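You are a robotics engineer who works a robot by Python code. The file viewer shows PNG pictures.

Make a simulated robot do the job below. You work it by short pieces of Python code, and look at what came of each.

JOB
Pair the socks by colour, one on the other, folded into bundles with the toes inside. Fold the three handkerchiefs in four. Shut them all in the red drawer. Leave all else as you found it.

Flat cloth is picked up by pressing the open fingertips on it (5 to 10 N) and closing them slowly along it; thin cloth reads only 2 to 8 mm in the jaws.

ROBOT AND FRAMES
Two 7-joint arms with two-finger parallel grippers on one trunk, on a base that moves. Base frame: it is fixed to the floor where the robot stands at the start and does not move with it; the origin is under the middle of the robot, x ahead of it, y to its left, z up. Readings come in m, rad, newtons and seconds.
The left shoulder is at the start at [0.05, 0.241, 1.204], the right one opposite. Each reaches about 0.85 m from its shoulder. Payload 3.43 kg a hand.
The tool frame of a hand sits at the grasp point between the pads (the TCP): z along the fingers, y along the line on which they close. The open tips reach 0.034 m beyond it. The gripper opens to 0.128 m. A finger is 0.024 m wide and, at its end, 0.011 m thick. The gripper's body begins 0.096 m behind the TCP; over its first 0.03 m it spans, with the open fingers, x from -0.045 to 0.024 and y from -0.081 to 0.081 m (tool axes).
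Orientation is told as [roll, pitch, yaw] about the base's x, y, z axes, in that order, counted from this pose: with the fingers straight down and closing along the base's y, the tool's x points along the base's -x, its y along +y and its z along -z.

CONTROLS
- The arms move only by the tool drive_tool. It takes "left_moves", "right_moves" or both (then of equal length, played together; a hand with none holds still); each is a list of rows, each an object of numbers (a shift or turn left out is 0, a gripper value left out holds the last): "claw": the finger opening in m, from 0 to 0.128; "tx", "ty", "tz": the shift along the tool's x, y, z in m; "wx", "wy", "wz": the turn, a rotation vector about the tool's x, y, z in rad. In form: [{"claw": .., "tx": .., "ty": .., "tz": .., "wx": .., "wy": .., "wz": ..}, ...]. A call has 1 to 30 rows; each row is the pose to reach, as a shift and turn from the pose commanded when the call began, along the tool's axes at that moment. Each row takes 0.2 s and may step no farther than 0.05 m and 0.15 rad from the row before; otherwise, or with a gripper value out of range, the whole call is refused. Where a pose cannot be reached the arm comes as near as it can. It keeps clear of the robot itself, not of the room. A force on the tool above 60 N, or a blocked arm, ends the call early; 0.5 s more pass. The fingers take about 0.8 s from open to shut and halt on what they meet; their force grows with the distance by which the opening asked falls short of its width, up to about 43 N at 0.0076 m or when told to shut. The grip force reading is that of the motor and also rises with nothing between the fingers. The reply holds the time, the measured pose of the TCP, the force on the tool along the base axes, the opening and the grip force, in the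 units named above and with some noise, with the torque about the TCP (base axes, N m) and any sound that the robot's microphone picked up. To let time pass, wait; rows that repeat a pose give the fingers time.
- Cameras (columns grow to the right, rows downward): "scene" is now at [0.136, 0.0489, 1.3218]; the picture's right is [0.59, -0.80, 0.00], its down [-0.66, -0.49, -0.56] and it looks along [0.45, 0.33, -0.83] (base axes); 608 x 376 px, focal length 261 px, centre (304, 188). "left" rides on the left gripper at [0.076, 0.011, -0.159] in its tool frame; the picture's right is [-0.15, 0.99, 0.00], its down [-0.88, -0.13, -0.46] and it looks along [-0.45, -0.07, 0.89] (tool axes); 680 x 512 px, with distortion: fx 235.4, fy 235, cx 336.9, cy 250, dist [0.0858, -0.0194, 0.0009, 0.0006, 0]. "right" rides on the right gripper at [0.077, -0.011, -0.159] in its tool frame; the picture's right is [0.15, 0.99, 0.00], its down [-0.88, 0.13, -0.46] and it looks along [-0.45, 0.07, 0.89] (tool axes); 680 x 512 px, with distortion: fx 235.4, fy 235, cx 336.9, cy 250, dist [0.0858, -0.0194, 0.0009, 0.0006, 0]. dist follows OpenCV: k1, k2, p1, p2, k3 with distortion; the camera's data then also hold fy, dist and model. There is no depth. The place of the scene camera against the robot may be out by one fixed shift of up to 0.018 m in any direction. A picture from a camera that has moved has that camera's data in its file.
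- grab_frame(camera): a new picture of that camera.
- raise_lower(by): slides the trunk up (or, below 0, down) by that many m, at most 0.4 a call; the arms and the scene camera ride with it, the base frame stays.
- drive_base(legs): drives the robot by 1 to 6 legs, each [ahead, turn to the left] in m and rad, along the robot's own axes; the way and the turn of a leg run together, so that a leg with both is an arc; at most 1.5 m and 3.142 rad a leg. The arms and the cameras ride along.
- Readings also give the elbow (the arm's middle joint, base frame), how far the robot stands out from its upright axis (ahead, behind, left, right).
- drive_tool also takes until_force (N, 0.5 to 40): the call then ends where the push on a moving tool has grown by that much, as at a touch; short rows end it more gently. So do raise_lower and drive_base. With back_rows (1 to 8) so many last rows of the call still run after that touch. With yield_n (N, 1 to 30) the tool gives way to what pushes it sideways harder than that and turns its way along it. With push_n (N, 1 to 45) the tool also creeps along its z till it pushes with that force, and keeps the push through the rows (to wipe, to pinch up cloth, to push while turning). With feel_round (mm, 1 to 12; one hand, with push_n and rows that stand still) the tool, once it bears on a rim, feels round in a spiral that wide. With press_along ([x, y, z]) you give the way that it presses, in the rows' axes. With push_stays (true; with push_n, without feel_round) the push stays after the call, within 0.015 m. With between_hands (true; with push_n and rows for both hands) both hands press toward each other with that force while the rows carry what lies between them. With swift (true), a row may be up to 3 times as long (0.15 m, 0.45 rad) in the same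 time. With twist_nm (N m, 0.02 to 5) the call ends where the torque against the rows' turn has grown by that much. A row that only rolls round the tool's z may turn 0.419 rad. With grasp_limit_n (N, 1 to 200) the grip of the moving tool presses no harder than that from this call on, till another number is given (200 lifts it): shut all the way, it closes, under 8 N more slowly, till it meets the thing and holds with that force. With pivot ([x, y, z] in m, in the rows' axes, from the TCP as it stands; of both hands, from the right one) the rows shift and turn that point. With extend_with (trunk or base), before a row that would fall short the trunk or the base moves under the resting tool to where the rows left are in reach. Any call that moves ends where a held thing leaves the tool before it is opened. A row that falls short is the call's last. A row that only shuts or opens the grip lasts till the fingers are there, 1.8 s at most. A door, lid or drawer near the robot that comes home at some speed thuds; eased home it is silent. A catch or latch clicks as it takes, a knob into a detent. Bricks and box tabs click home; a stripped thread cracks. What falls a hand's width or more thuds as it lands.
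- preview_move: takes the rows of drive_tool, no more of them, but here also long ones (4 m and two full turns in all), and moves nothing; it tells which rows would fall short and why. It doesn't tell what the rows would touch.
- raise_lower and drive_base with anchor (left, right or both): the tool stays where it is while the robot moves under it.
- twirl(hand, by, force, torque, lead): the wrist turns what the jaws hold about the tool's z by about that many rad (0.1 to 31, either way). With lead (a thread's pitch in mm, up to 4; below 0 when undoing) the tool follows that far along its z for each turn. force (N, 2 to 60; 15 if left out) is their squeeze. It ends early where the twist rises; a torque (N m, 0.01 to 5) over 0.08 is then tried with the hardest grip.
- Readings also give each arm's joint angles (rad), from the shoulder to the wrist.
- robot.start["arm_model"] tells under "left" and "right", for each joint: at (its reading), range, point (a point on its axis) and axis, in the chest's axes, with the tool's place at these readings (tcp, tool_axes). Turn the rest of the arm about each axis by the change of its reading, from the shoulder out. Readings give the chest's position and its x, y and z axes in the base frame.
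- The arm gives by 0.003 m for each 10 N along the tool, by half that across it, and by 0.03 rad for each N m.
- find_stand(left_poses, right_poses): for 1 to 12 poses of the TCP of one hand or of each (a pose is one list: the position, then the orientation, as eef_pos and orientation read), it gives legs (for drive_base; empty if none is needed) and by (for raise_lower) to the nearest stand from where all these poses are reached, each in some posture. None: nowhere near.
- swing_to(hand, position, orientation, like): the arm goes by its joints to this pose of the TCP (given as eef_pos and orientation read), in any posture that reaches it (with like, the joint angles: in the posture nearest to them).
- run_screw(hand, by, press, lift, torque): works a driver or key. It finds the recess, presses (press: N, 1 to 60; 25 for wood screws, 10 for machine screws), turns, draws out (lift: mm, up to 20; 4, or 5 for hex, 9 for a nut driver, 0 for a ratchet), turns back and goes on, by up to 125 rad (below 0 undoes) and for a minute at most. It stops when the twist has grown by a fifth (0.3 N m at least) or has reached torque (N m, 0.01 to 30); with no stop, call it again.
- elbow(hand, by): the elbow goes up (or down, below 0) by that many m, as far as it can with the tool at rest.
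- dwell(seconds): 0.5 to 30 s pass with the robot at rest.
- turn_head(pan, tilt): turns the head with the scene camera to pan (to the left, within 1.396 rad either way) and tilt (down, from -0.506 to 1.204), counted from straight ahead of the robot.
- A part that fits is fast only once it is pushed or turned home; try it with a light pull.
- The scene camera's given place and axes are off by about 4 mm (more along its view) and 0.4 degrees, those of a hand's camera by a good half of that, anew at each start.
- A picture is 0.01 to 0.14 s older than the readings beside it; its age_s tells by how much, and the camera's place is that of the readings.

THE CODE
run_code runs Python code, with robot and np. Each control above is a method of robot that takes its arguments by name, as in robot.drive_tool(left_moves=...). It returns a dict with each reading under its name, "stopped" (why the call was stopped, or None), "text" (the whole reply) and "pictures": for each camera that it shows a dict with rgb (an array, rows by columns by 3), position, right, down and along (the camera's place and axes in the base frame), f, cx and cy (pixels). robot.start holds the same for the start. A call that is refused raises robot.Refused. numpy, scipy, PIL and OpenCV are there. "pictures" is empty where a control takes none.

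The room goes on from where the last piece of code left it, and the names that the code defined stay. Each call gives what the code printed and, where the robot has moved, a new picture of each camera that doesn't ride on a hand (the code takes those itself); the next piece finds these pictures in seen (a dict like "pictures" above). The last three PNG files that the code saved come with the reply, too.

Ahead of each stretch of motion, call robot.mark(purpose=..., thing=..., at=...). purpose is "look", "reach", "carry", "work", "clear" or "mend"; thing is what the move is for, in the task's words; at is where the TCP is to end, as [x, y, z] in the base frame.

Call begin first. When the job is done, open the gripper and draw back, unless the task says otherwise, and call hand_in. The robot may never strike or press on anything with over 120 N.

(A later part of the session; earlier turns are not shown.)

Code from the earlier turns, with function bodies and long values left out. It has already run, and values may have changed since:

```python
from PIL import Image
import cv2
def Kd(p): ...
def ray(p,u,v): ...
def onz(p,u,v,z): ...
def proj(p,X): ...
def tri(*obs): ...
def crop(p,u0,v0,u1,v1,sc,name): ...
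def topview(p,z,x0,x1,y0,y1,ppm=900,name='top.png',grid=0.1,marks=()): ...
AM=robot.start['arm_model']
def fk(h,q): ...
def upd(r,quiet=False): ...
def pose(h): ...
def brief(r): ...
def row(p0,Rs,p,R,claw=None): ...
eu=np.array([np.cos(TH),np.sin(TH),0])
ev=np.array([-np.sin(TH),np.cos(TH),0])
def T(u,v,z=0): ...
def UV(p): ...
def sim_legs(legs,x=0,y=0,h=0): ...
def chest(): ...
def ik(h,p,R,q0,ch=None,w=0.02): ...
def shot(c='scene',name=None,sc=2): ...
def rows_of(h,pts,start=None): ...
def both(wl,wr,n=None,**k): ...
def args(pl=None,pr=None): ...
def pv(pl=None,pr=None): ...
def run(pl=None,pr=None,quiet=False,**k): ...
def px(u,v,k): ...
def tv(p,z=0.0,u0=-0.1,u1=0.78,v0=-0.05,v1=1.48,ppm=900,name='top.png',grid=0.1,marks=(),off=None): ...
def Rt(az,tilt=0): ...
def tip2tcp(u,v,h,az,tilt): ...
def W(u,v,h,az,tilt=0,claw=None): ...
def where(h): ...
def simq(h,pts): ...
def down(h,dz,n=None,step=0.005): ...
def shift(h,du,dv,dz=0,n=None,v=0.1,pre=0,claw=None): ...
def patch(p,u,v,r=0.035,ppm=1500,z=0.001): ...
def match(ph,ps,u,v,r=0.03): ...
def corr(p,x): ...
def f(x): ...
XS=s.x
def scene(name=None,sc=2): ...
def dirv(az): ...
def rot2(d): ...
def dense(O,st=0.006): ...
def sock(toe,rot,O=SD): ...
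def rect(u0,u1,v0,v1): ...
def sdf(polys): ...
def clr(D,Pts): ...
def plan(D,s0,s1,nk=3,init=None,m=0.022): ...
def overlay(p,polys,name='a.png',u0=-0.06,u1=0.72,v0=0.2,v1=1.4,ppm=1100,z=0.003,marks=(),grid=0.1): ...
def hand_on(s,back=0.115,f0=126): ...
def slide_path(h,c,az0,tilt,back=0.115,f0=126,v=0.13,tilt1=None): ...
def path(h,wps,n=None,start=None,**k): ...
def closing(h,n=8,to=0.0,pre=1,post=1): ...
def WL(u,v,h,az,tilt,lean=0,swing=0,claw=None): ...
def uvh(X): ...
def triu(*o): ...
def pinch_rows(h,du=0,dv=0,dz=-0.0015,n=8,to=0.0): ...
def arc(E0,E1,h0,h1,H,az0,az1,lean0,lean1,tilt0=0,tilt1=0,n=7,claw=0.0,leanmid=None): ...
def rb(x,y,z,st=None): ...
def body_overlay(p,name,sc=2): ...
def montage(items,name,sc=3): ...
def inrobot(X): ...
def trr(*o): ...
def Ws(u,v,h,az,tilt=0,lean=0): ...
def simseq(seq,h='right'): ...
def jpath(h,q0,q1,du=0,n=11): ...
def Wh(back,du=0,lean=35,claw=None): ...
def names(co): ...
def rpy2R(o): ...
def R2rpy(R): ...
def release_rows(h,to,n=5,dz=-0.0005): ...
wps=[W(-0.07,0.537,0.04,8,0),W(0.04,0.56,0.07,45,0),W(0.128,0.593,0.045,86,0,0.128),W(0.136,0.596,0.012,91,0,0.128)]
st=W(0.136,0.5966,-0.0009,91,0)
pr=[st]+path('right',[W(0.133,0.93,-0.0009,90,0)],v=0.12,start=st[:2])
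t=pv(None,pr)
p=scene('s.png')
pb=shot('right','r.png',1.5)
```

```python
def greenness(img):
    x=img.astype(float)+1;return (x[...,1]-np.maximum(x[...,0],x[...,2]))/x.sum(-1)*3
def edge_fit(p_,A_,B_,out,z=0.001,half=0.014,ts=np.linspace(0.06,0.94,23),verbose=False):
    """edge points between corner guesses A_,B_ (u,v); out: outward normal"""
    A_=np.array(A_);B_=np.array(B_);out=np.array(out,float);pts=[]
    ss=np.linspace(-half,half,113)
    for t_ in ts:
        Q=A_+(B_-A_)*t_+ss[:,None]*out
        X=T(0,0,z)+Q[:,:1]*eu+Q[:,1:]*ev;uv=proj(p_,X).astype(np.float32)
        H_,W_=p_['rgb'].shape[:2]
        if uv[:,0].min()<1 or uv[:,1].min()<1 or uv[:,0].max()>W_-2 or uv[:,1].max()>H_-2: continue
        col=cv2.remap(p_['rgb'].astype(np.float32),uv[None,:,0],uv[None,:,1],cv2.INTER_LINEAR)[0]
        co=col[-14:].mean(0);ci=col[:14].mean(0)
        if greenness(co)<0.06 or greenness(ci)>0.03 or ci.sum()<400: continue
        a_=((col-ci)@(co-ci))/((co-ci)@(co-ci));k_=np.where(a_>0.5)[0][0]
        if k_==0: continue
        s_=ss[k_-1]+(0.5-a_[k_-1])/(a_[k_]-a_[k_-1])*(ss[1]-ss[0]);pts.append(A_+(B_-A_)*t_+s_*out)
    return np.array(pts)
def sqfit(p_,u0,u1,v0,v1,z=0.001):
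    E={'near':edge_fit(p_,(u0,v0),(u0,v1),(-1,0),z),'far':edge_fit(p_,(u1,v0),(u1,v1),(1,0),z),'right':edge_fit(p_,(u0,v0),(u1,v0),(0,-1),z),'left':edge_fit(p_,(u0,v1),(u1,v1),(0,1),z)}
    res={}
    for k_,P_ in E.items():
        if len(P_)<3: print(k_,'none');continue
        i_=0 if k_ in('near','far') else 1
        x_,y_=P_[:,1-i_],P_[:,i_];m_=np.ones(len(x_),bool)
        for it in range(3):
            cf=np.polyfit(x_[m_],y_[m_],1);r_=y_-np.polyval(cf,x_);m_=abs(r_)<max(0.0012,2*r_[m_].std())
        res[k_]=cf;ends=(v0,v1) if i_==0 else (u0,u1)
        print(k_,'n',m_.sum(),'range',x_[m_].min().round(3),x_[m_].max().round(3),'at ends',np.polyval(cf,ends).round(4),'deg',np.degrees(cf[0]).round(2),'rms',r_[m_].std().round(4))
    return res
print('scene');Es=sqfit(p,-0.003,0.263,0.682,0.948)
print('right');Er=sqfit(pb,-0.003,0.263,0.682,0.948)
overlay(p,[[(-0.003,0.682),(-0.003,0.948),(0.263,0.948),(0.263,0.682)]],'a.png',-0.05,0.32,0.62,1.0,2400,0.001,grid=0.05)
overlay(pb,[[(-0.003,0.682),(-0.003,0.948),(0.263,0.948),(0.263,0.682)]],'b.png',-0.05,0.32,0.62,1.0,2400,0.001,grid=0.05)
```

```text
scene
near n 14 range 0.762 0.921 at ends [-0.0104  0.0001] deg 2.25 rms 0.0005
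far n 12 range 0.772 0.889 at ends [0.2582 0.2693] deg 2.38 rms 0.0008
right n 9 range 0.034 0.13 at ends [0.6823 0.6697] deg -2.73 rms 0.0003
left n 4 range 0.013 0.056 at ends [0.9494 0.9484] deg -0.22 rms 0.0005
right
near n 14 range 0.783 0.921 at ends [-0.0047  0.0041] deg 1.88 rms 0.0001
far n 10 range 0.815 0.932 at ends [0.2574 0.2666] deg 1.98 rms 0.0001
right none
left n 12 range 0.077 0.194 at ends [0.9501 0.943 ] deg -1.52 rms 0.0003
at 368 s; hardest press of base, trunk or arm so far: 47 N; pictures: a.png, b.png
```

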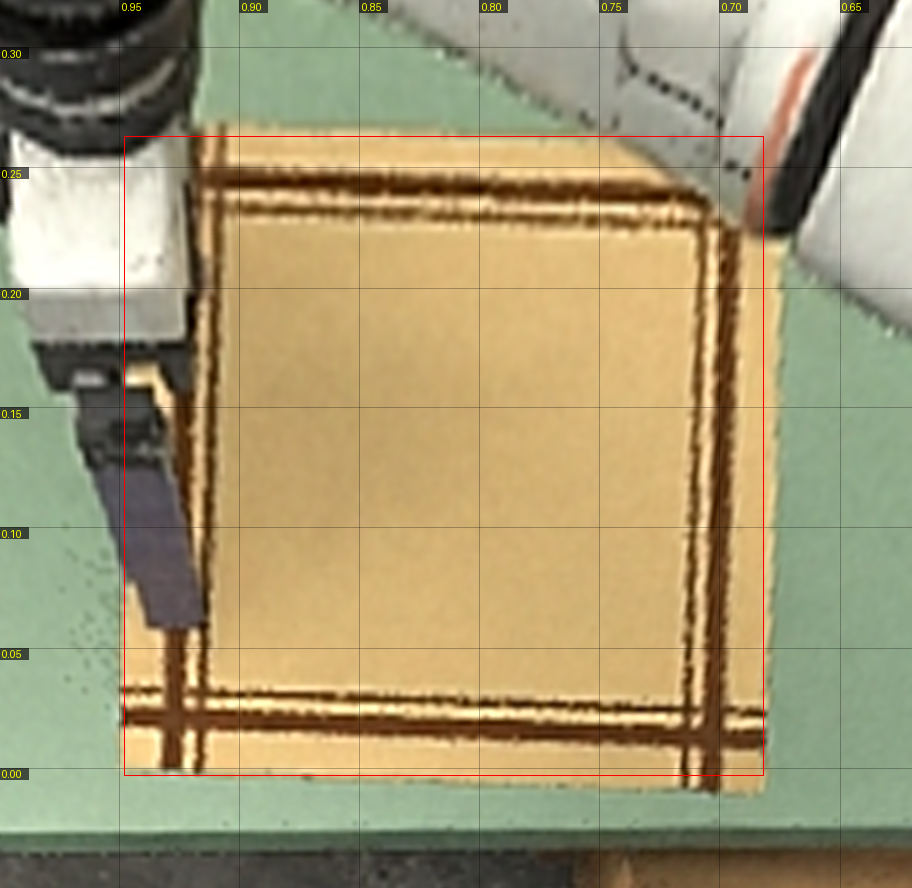

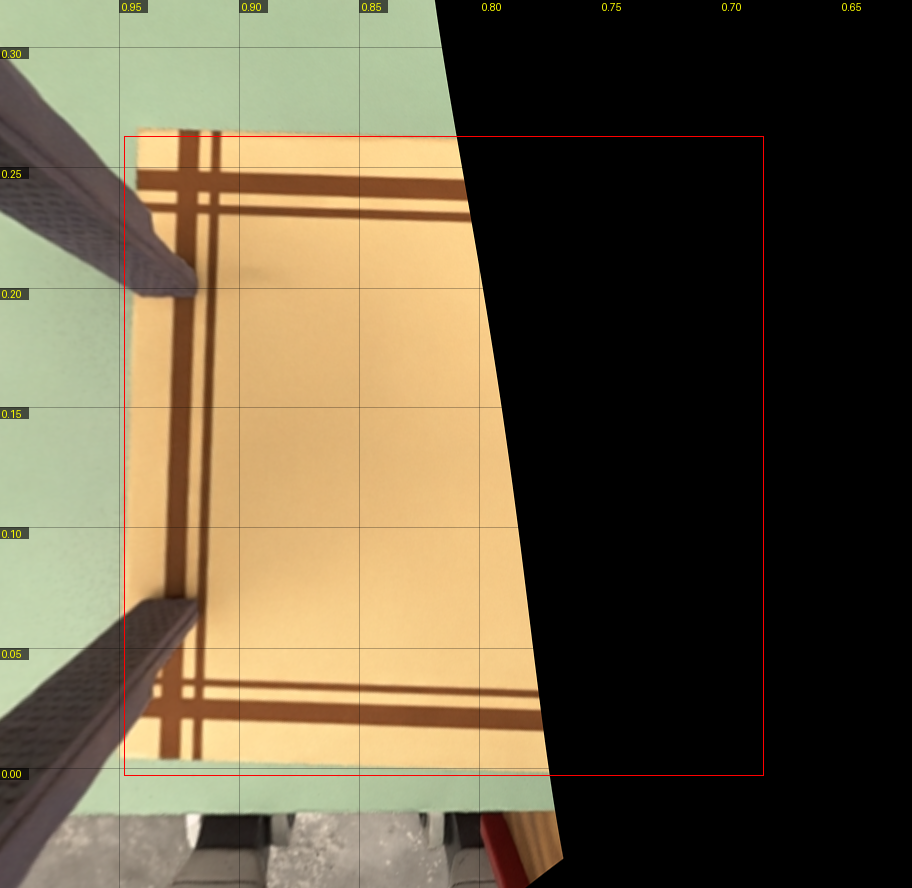

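```python
print([j['range'] for j in AM['left']['joints']] if 'joints' in AM['left'] else AM['left'])
wr=[W(0.132,0.925,0.02,90,0),W(0.128,0.80,0.04,89,0,0.08),W(0.1256,0.712,0.03,88,0,0.036),W(0.1256,0.712,0.012,88,0,0.036)]
for yl in(-92,88):
    wl=[W(0.11,1.10,0.07,(50+yl)/2,0,0.06),W(0.1328,0.93,0.04,yl,0,0.036),W(0.1328,0.9145,0.012,yl,0,0.036)]
    pl,pr=both(wl,wr,w=0.68);print(yl);pv(pl,pr);simq('left',pl)
```

```text
{'at': [-0.39776, 1.18927, 0.04992, 2.16892, 1.07303, -1.48074, 0.53547], 'range': [[-1.15192, 2.96706], [-0.40143, 2.56563], [-2.56563, 2.56563], [0.03491, 2.51327], [-2.86234, 2.86234], [-2.00713, 2.00713], [-3.00197, 3.00197]], 'point': [[0.05, 0.1768, 0.0], [0.05, 0.2412, 0.0], [0.0366, 0.3275, -0.0319], [0.0241, 0.5292, -0.1133], [0.1145, 0.4961, -0.1316], [0.2893, 0.3926, -0.1502], [0.2892, 0.3925, -0.2052]], 'axis': [[0.0, -1.0, 0.0], [0.9219, 0.0, -0.3874], [0.1442, -0.9281, 0.3432], [-0.313, -0.3718, -0.8739], [-0.857, 0.5072, 0.0911], [-0.5092, -0.8607, 0.0023], [0.0022, 0.0013, 1.0]], 'slides': [False, False, False, False, False, False, False], 'tcp': [0.2888, 0.3923, -0.3862], 'tool_axes': [[-1.0, -0.0013, 0.0022], [-0.0013, 1.0, -0.0013], [-0.0022, -0.0013, -1.0]]}
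-92
preview(21 rows): every row is in reach
left 0 [ 1.27  1.1  -1.45  1.76  1.41 -1.45  1.5 ] 0.0 0.0 elbow uvz [-0.16  1.35] 1.16
left 4 [ 1.29  1.02 -1.48  1.75  1.4  -1.46  1.06] 0.0 0.0 elbow uvz [-0.14  1.34] 1.16
left 8 [ 1.32  0.9  -1.5   1.73  1.39 -1.47  0.61] 0.0 0.0 elbow uvz [-0.11  1.32] 1.15
left 12 [ 1.34  0.74 -1.53  1.67  1.39 -1.47  0.17] 0.0 0.0 elbow uvz [-0.08  1.28] 1.15
left 16 [ 1.35  0.52 -1.57  1.55  1.38 -1.45 -0.26] 0.0 0.0 elbow uvz [-0.04  1.22] 1.14
left 20 [ 1.29  0.32 -1.63  1.38  1.34 -1.38 -0.52] 0.0 0.0 elbow uvz [-0.02  1.17] 1.12
88
preview(10 rows): every row is in reach
left 0 [ 1.27  1.08 -1.45  1.76  1.4  -1.46  1.58] 0.0 0.0 elbow uvz [-0.15  1.35] 1.16
left 4 [ 1.28  0.73 -1.45  1.67  1.35 -1.52  2.23] 0.0 0.0 elbow uvz [-0.08  1.28] 1.14
left 8 [ 1.22  0.33 -1.49  1.4   1.25 -1.48  2.6 ] 0.0 0.0 elbow uvz [-0.03  1.17] 1.11
left 9 [ 1.21  0.32 -1.5   1.38  1.24 -1.46  2.6 ] 0.0 0.0 elbow uvz [-0.03  1.17] 1.1
at 368 s; hardest press of base, trunk or arm so far: 47 N; pictures: scene
```

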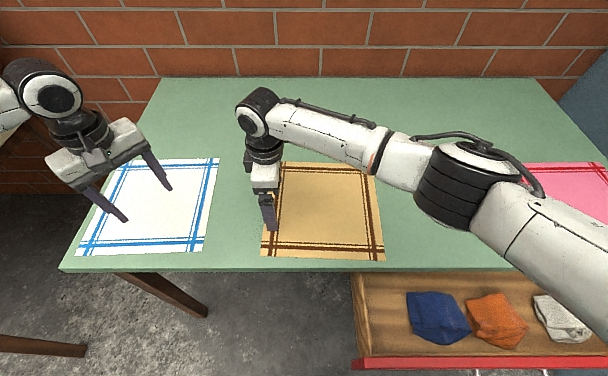

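```python
robot.mark(purpose="reach",thing="yellow handkerchief",at=list(T(0.1256,0.712,0.034)))
wl=[W(0.11,1.10,0.07,-21,0,0.06),W(0.1328,0.93,0.04,-90,0,0.036),W(0.1328,0.9145,0.012,-92,0,0.036)]
pl,pr=both(wl,wr,w=0.68)
print(min(np.linalg.norm(a_[0]-b_[0]) for a_,b_ in zip(pl,pr)))
t=pv(pl,pr)
if 'short' not in t: run(pl,pr)
print(where('left'),where('right'))
p=scene('s.png');pa=shot('left');pb=shot('right')
print('left');El=sqfit(pa,-0.003,0.263,0.68,0.946)
print('right');Er=sqfit(pb,-0.003,0.263,0.68,0.946)
Image.fromarray(np.hstack([pa['rgb'],pb['rgb']])).save('lr.png')
```

```text
0.20262795957123003
preview(21 rows): every row is in reach
t=372.4 stopped=None
  left [0.6415, 0.9621, 0.8253] [-0.003, 0.004, -1.522] F [-0.6, 0.5, 1.2] open 0.0367 gf 0.0 q [1.281, 0.312, -1.611, 1.375, 1.323, -1.398, -0.522] elb [0.467, 1.199, 1.119]
  right [0.6517, 0.7602, 0.8232] [0.002, -0.005, 1.62] F [0.8, -0.8, 2.5] open 0.0364 gf 0.0 q [1.089, 0.506, -1.346, 1.52, 1.161, -1.525, -0.555] elb [0.491, 0.506, 1.08]
  > left joints allow a turn about the tool's z of: [2.443, -4.363]
  > right joints allow a turn about the tool's z of: [4.014, -2.443]
  > hardest press of base, trunk or arm so far: 47 N
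  > stops so far: 1
[0.1326 0.914  0.0113] [0.1261 0.7119 0.0092]
left
near n 10 range 0.824 0.919 at ends [-0.0074 -0.0002] deg 1.54 rms 0.0003
far n 10 range 0.824 0.93 at ends [0.2582 0.267 ] deg 1.88 rms 0.0002
right none
left n 20 range 0.034 0.236 at ends [0.9515 0.9442] deg -1.56 rms 0.0002
right
near n 9 range 0.717 0.802 at ends [-0.0045  0.006 ] deg 2.25 rms 0.0002
far n 8 range 0.717 0.792 at ends [0.2586 0.2656] deg 1.5 rms 0.0001
right n 12 range 0.013 0.13 at ends [0.6821 0.673 ] deg -1.96 rms 0.0002
left none
at 372 s; hardest press of base, trunk or arm so far: 47 N; pictures: scene, s.png, lr.png
```

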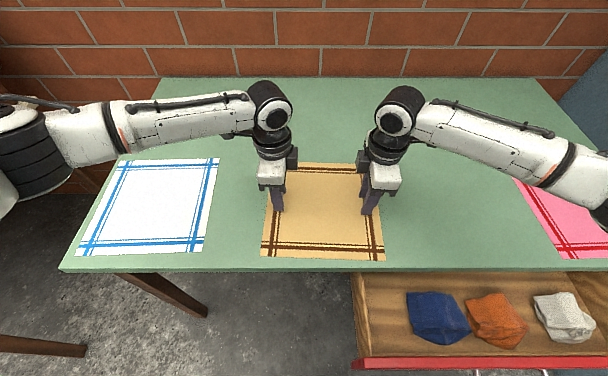

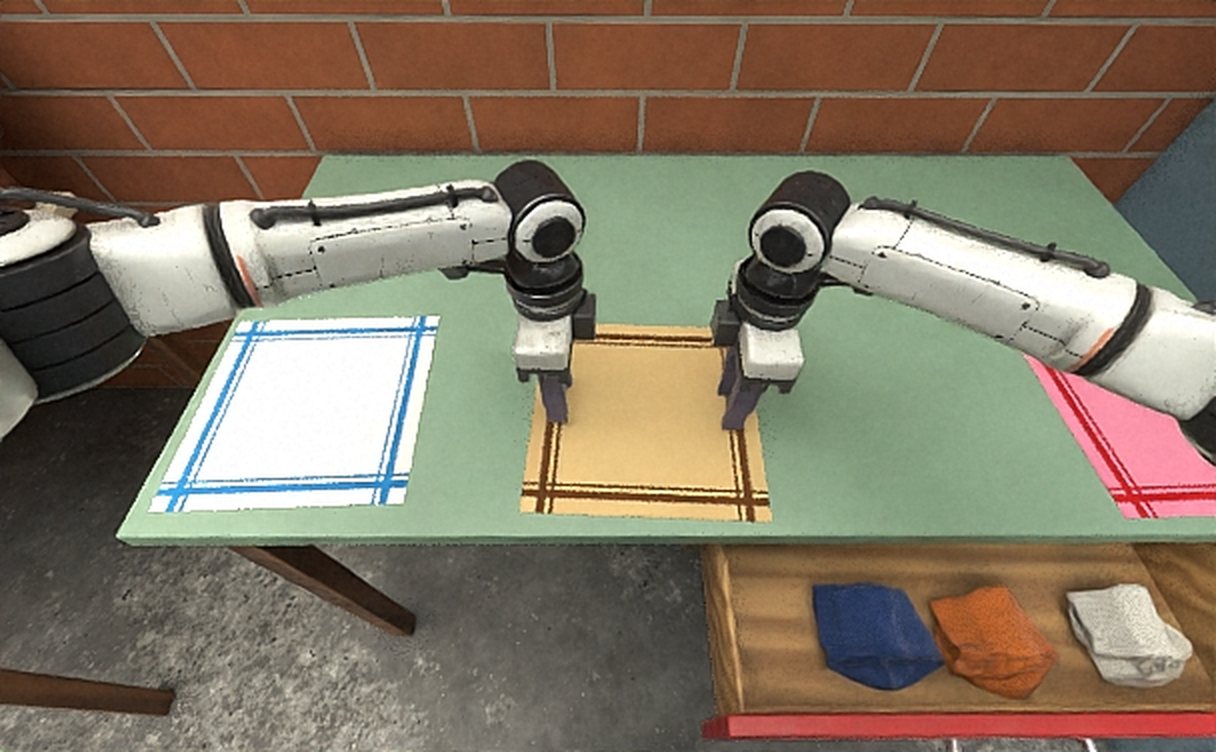

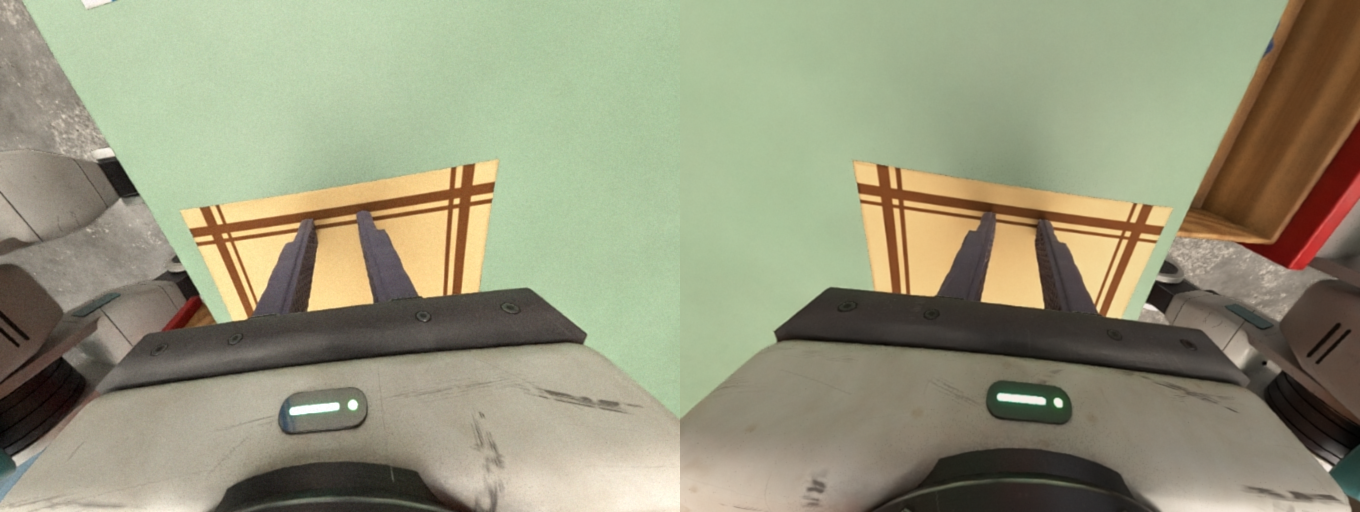

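```python
def vline(a_,b_,n,c0=None,c1=None):
    return [(a_[0]+(b_[0]-a_[0])*(i+1)/n,b_[1],None if c0 is None else c0+(c1-c0)*(i+1)/n) for i in range(n)]
gl=W(0.1325,0.914,-0.0016,-92,0);gr=W(0.1265,0.712,-0.0016,88,0)
pl=vline(pose('left'),gl,4)+[gl]*2;pr=vline(pose('right'),gr,4)+[gr]*2
run(pl,pr);print(where('left'),where('right'))
```

```text
t=373.9 stopped=None
  left [0.6419, 0.9622, 0.8151] [0.0, -0.005, -1.52] F [-0.5, 1.0, 6.8] open 0.0338 gf 0.2 q [1.262, 0.312, -1.613, 1.358, 1.312, -1.374, -0.532] elb [0.465, 1.198, 1.114]
  right [0.6516, 0.7601, 0.8142] [0.0, 0.004, 1.621] F [2.4, 0.9, 6.3] open 0.0364 gf 0.0 q [1.077, 0.496, -1.356, 1.503, 1.143, -1.513, -0.559] elb [0.491, 0.509, 1.076]
  > left joints allow a turn about the tool's z of: [2.443, -4.363]
  > right joints allow a turn about the tool's z of: [4.363, -2.443]
  > hardest press of base, trunk or arm so far: 47 N
  > stops so far: 1
[0.1332 0.9146 0.0011] [1.261e-01 7.124e-01 2.000e-04]
at 374 s; hardest press of base, trunk or arm so far: 47 N; pictures: scene
```

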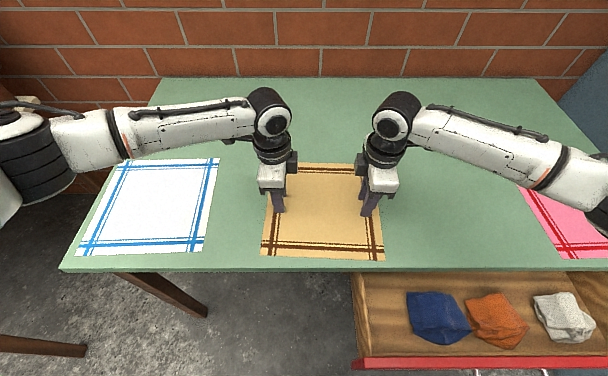

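```python
pl=pinch_rows('left',0,0,-0.0004,7)[1:];pr=pinch_rows('right',0,0,-0.0005,7)[1:]
run(pl,pr);print(where('left'),where('right'))
p=scene();crop(p,240,130,410,280,6,'c.png');pa=shot('left');pb=shot('right')
Image.fromarray(np.hstack([pa['rgb'][130:330,160:520],pb['rgb'][130:330,160:520]])).resize((1440,400),Image.LANCZOS).save('lr.png')
```

```text
t=377.3 stopped=None
  left [0.6418, 0.9616, 0.8151] [0.005, -0.005, -1.52] F [0.1, 0.8, 6.0] open 0.0 gf 33.7 q [1.26, 0.314, -1.614, 1.367, 1.306, -1.37, -0.525] elb [0.465, 1.199, 1.113]
  right [0.6517, 0.7603, 0.8143] [-0.005, 0.0, 1.623] F [2.7, 1.2, 7.5] open 0.0 gf 33.7 q [1.077, 0.499, -1.354, 1.508, 1.14, -1.51, -0.559] elb [0.49, 0.508, 1.076]
  > left joints allow a turn about the tool's z of: [2.443, -4.363]
  > right joints allow a turn about the tool's z of: [4.363, -2.443]
  > hardest press of base, trunk or arm so far: 47 N
  > stops so far: 1
[0.1332 0.914  0.0011] [1.264e-01 7.123e-01 3.000e-04]
at 377 s; hardest press of base, trunk or arm so far: 47 N; pictures: scene, c.png, lr.png
```

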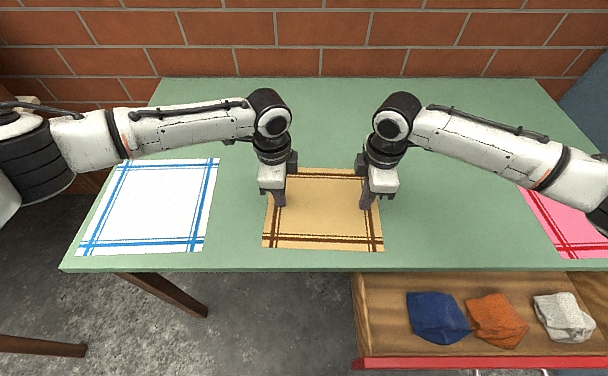

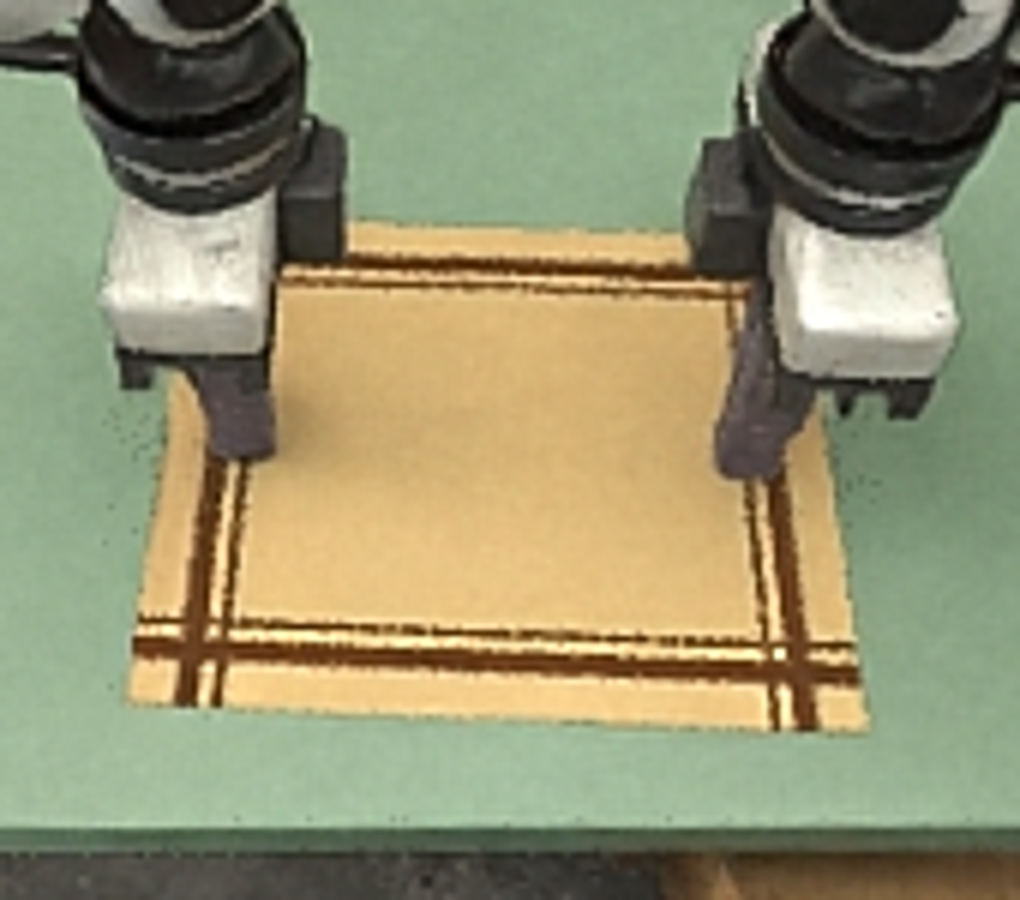

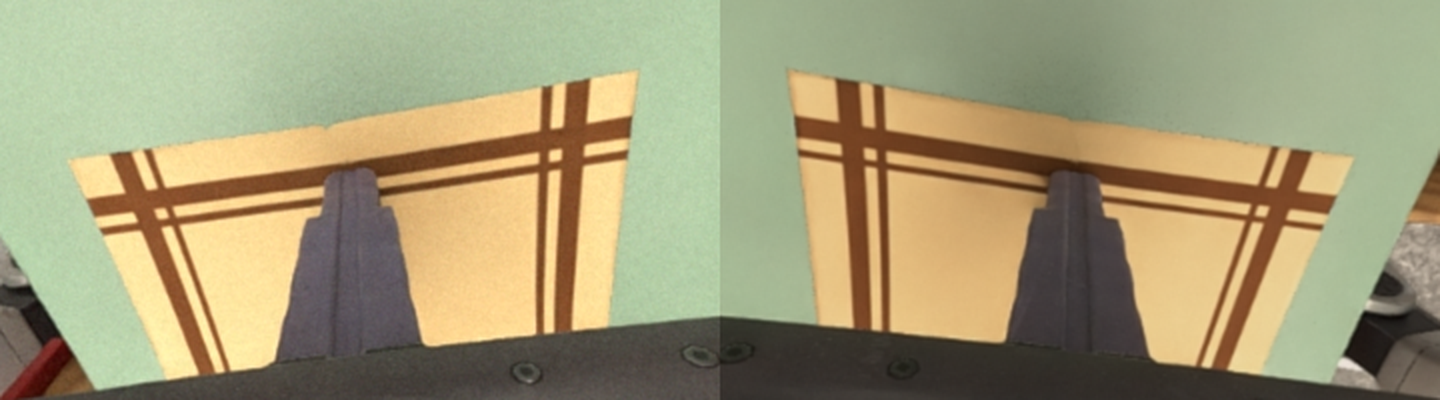

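```python
crop(pa,290,160,380,240,10,'c0.png')
robot.mark(purpose="work",thing="yellow handkerchief",at=list(T(0.15,0.74,0.185)))
run(shift('left',0,0,0.032,n=5),shift('right',0,0,0.032,n=5));print(where('left'),where('right'))
p=scene();crop(p,240,130,410,280,6,'c.png');pa=shot('left');pb=shot('right')
Image.fromarray(np.hstack([pa['rgb'][130:330,160:520],pb['rgb'][130:330,160:520]])).resize((1440,400),Image.LANCZOS).save('lr.png')
```

```text
t=378.7 stopped=None
  left [0.6415, 0.962, 0.8454] [0.003, -0.005, -1.52] F [0.9, 0.3, 0.4] open 0.0 gf 33.7 q [1.319, 0.332, -1.606, 1.417, 1.351, -1.414, -0.503] elb [0.468, 1.204, 1.131]
  right [0.6523, 0.76, 0.8444] [-0.002, 0.0, 1.621] F [2.5, 0.5, -0.5] open 0.0 gf 33.5 q [1.117, 0.513, -1.326, 1.553, 1.176, -1.571, -0.541] elb [0.494, 0.504, 1.088]
  > left joints allow a turn about the tool's z of: [2.443, -4.014]
  > right joints allow a turn about the tool's z of: [3.84, -2.443]
  > hardest press of base, trunk or arm so far: 47 N
  > stops so far: 1
[0.1329 0.9145 0.0314] [0.1268 0.7119 0.0304]
at 379 s; hardest press of base, trunk or arm so far: 47 N; pictures: scene, c0.png, c.png, lr.png
```

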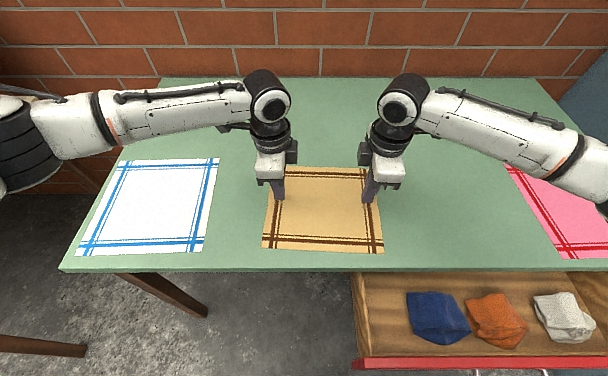

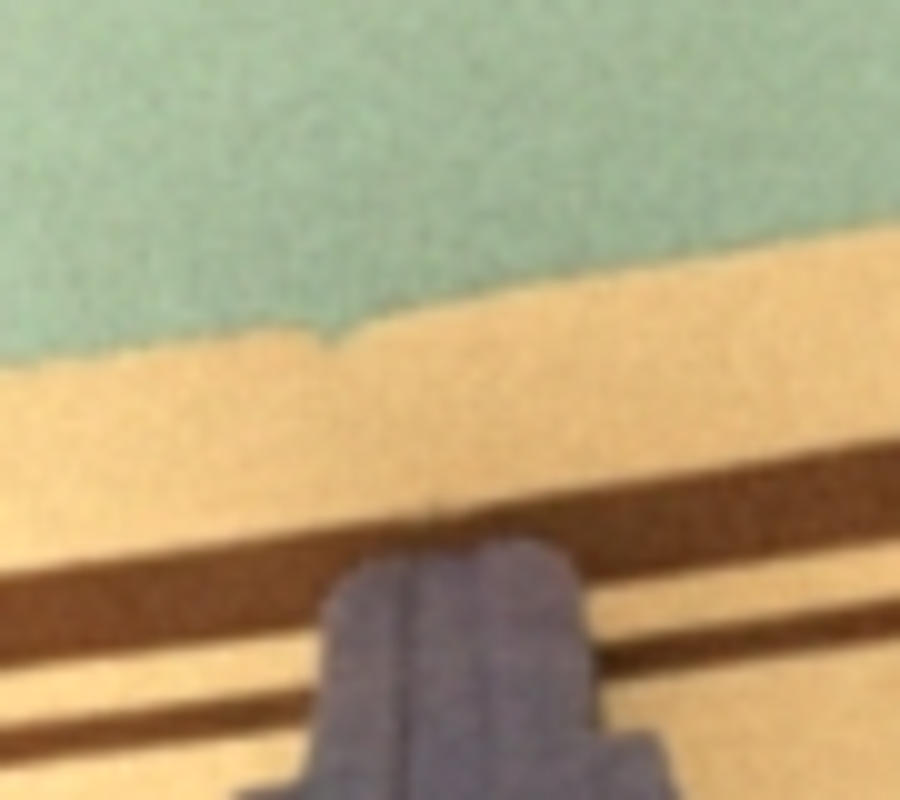

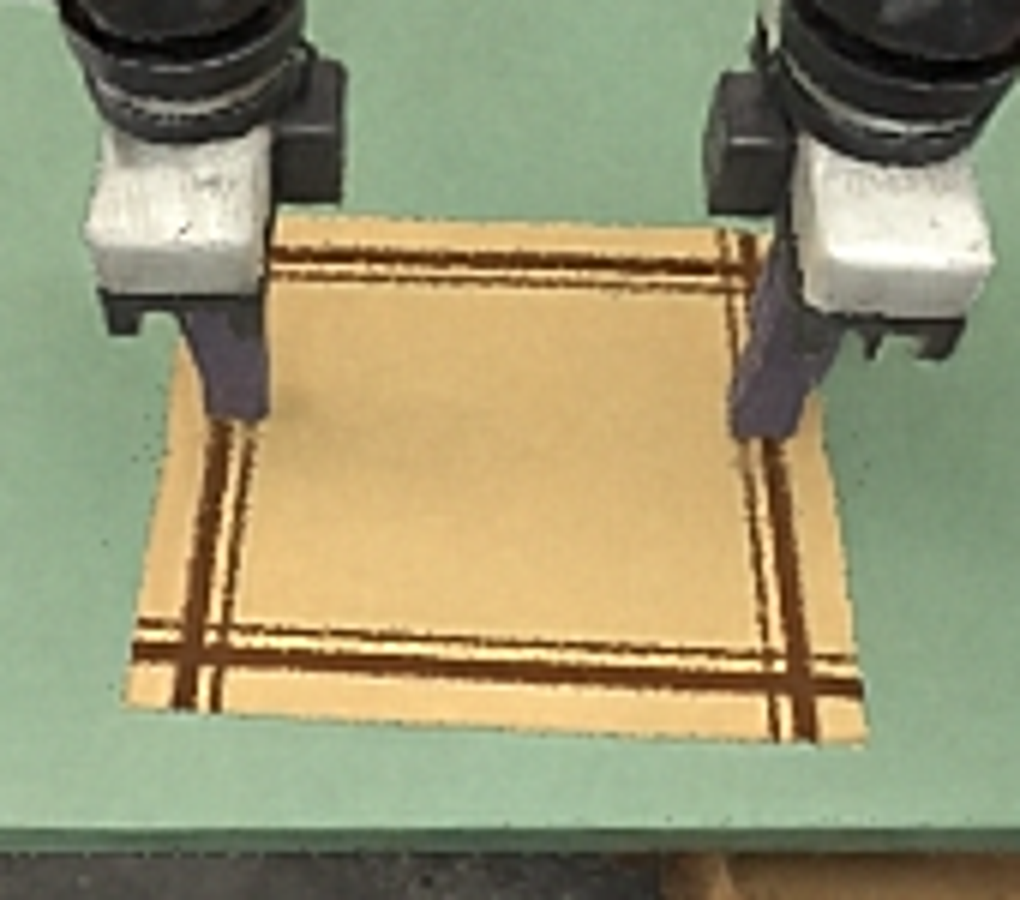

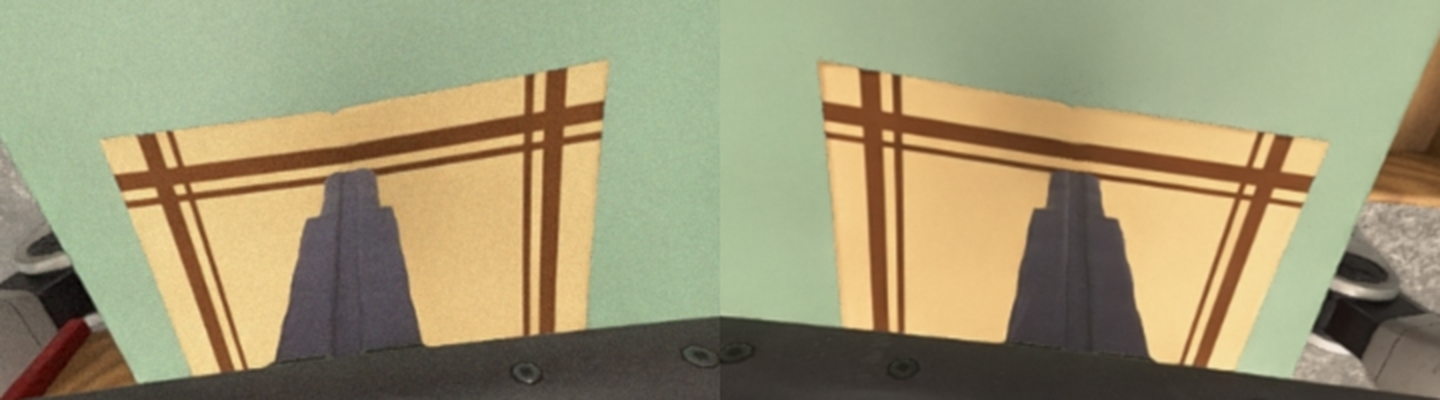

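```python
print('left');El=sqfit(pa,0.010,0.249,0.68,0.946)
print('right');Er=sqfit(pb,0.005,0.245,0.68,0.946)
overlay(pa,[],'a.png',0.05,0.21,0.86,0.98,6000,0.001,grid=0.02)
overlay(pb,[],'b.png',0.05,0.21,0.65,0.77,6000,0.001,grid=0.02)
```

```text
left
near n 11 range 0.802 0.909 at ends [0.0069 0.0173] deg 2.25 rms 0.0003
far n 12 range 0.802 0.93 at ends [0.2456 0.2508] deg 1.11 rms 0.0002
right none
left n 18 range 0.053 0.235 at ends [0.9504 0.9442] deg -1.5 rms 0.0004
right
near n 12 range 0.696 0.824 at ends [0.0107 0.0204] deg 2.09 rms 0.0003
far n 9 range 0.717 0.802 at ends [0.2425 0.2533] deg 2.32 rms 0.0002
right n 16 range 0.019 0.173 at ends [0.6827 0.6734] deg -2.22 rms 0.0003
left none
at 379 s; hardest press of base, trunk or arm so far: 47 N; pictures: a.png, b.png
```

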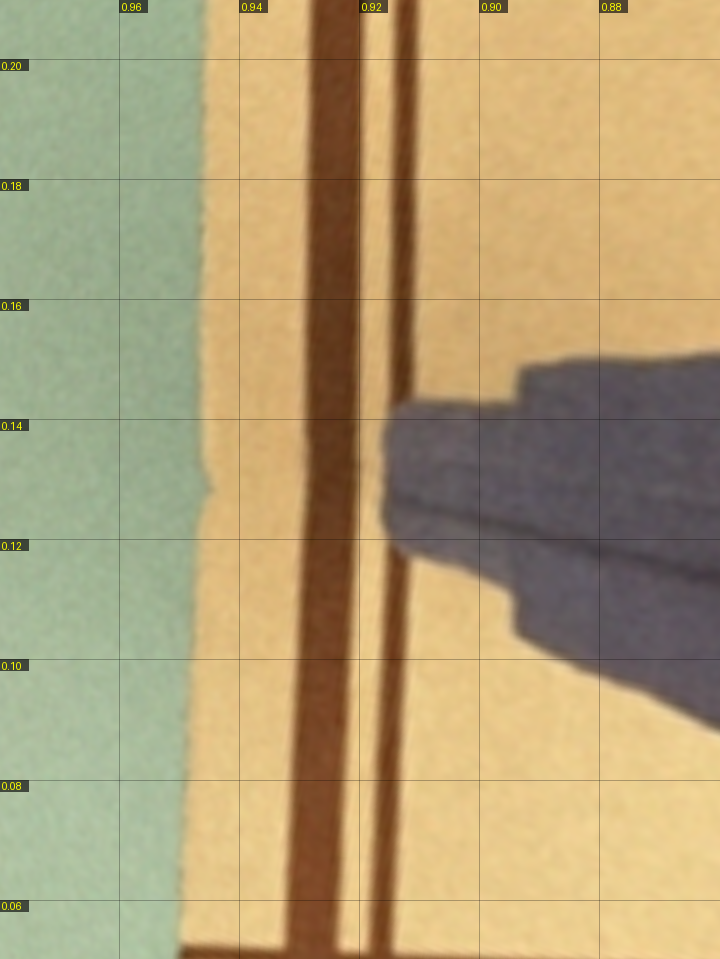

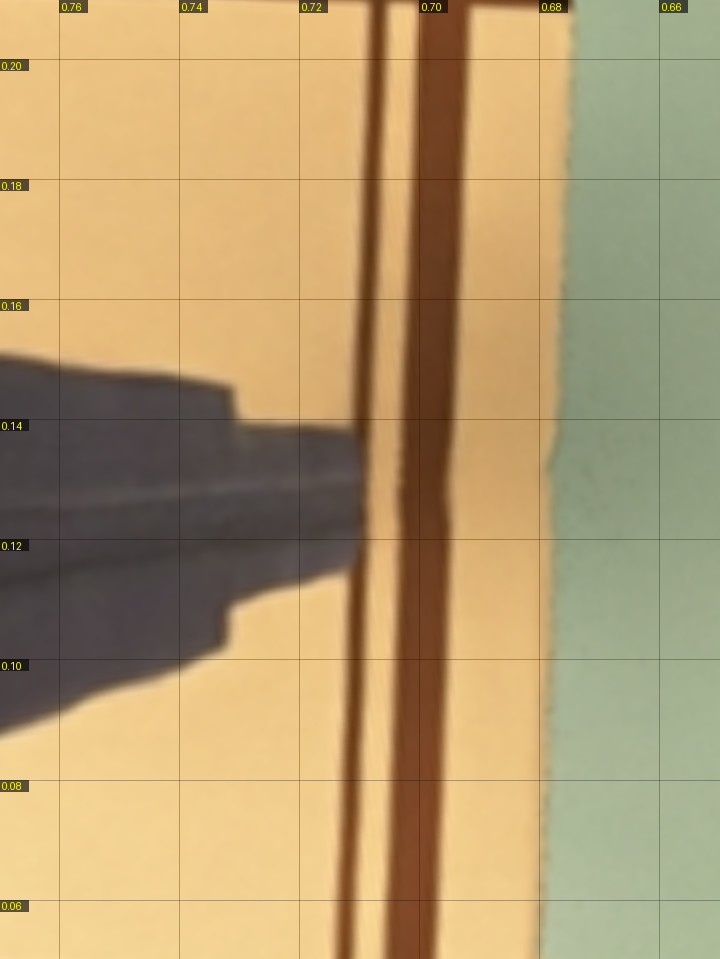

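```python
robot.mark(purpose="mend",thing="yellow handkerchief",at=list(T(0.1265,0.712,0.034)))
def press_path(h,u,v,az,claw,hh=-0.002,n1=4):
    g=W(u,v,hh,az,0,claw);a_=W(u,v,0.008,az,0,claw)
    return path(h,[a_],n=n1)+vline(a_,g,3,claw,claw)+[g]*2
pl=press_path('left',0.1327,0.914,-92,0.034,-0.0018);pr=press_path('right',0.1268,0.712,88,0.034,-0.0024)
gl,gr=pl[-1],pr[-1]
pl+=vline(gl,gl,5,0.034,0.066)+[(gl[0],gl[1],0.066)]*2;pr+=vline(gr,gr,5,0.034,0.066)+[(gr[0],gr[1],0.066)]*2
run(pl,pr);print(where('left'),where('right'))
p=scene();crop(p,240,130,410,280,6,'c.png');pa=shot('left');pb=shot('right')
def lr(pa,pb,y0=130,y1=330,x0=160,x1=520,sc=2):
    im=Image.fromarray(np.hstack([pa['rgb'][y0:y1,x0:x1],pb['rgb'][y0:y1,x0:x1]]));im.resize((int(im.width*sc),int(im.height*sc)),Image.LANCZOS).save('lr.png')
lr(pa,pb)
print('left');El=sqfit(pa,-0.003,0.263,0.68,0.946)
print('right');Er=sqfit(pb,-0.003,0.263,0.68,0.946)
```

```text
t=382.2 stopped=None
  left [0.6429, 0.9616, 0.8151] [0.0, -0.002, -1.529] F [3.4, -0.8, 6.0] open 0.0655 gf 0.1 q [1.269, 0.307, -1.623, 1.353, 1.318, -1.37, -0.539] elb [0.466, 1.197, 1.115]
  right [0.6525, 0.7605, 0.8143] [-0.002, 0.0, 1.616] F [2.1, 0.4, 7.6] open 0.0655 gf 0.1 q [1.072, 0.496, -1.346, 1.503, 1.136, -1.515, -0.559] elb [0.49, 0.509, 1.075]
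  > left joints allow a turn about the tool's z of: [2.443, -4.363]
  > right joints allow a turn about the tool's z of: [4.363, -2.443]
  > hardest press of base, trunk or arm so far: 47 N
  > stops so far: 1
[0.1341 0.9138 0.0011] [1.271e-01 7.124e-01 3.000e-04]
left
near n 7 range 0.856 0.919 at ends [-0.0065  0.0092] deg 3.38 rms 0.0001
far none
right none
left n 19 range 0.045 0.247 at ends [0.9497 0.9377] deg -2.59 rms 0.001
right
near n 6 range 0.728 0.781 at ends [-0.0035  0.0133] deg 3.63 rms 0.0002
far none
right n 11 range 0.013 0.141 at ends [0.6862 0.67  ] deg -3.49 rms 0.0005
left none
at 382 s; hardest press of base, trunk or arm so far: 47 N; pictures: scene, c.png, lr.png
```

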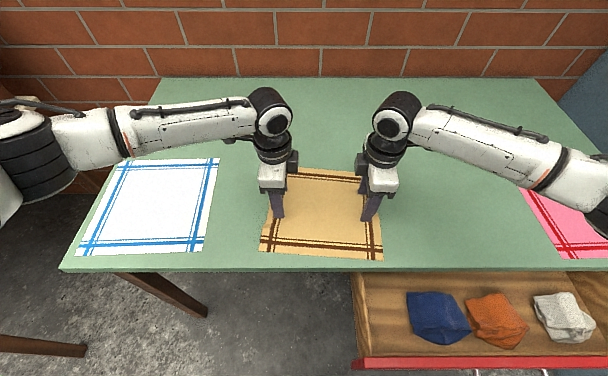

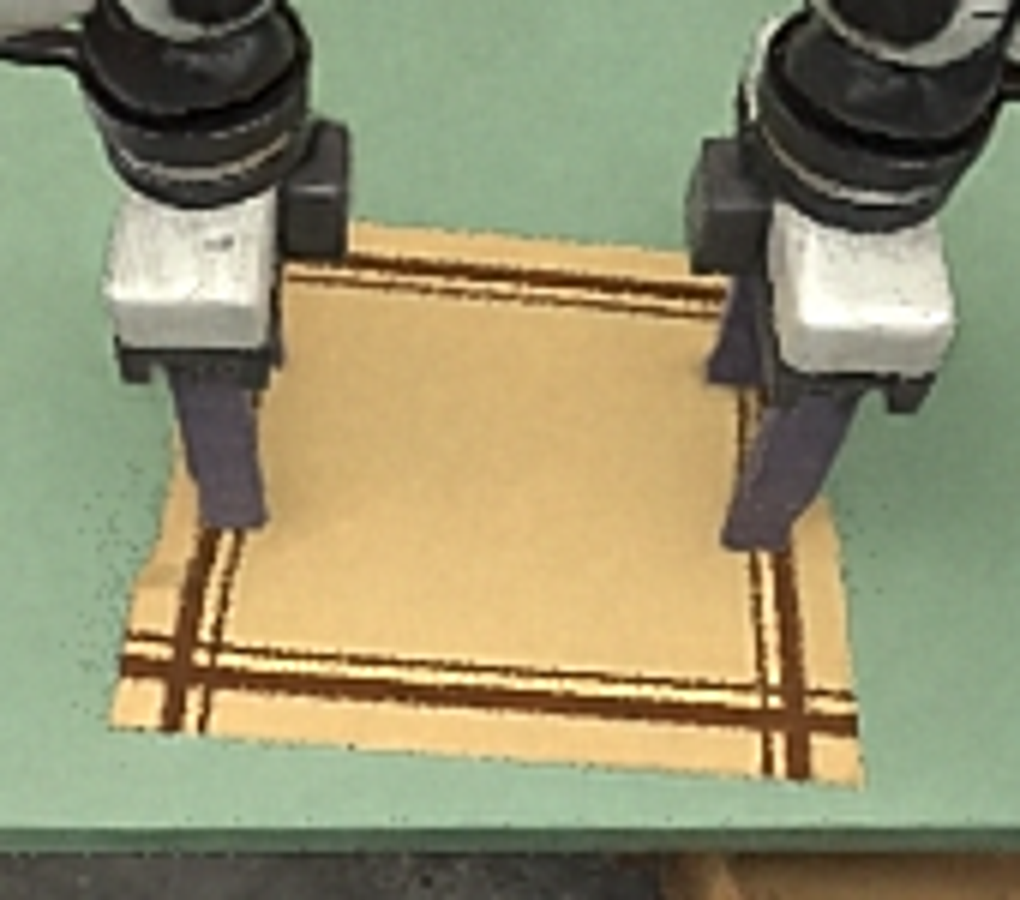

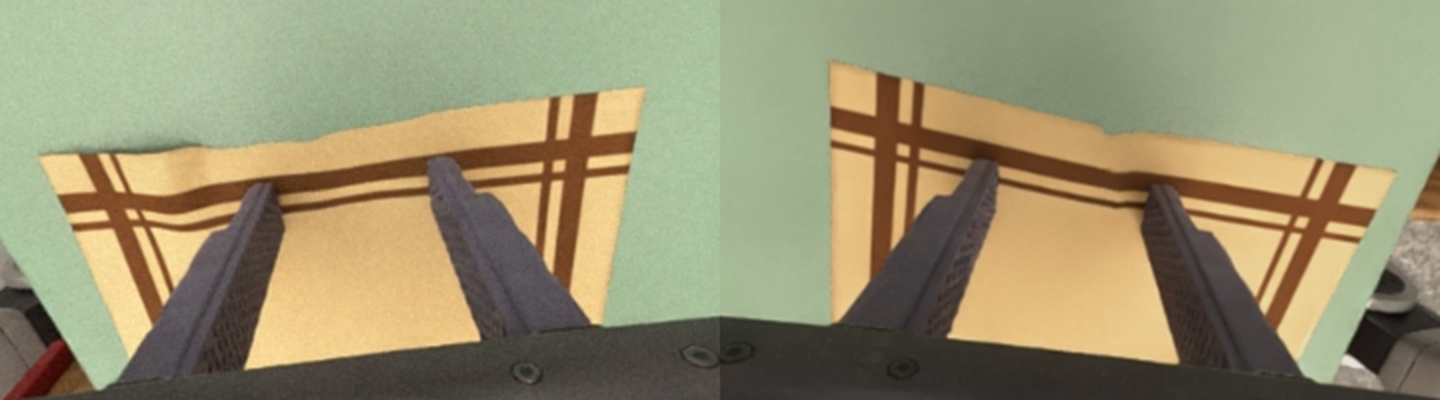

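```python
def avgshot(cam,n=6):
    ps_=[shot(cam) for i in range(n)];q_=dict(ps_[0]);q_['rgb']=np.mean([x_['rgb'].astype(float) for x_ in ps_],0).round().astype(np.uint8);return q_
pa=avgshot('left',4);pb=avgshot('right',4)
overlay(pa,[],'a.png',-0.02,0.27,0.85,0.98,4000,0.001,grid=0.05)
overlay(pb,[],'b.png',-0.02,0.27,0.65,0.78,4000,0.001,grid=0.05)
ia,ib=Image.open('a.png'),Image.open('b.png');im=Image.new('RGB',(ia.width+ib.width,ia.height));im.paste(ia,(0,0));im.paste(ib,(ia.width,0));im.save('ab.png')
from PIL import ImageOps
ImageOps.autocontrast(Image.fromarray(pb['rgb'][175:255,310:410]).resize((1200,960),Image.BICUBIC)).save('c0.png')
ps=corr(avgshot('scene',4),XS);crop(ps,245,150,400,270,7,'c.png')
```

```text
at 382 s; hardest press of base, trunk or arm so far: 47 N; pictures: ab.png, c0.png, c.png
```

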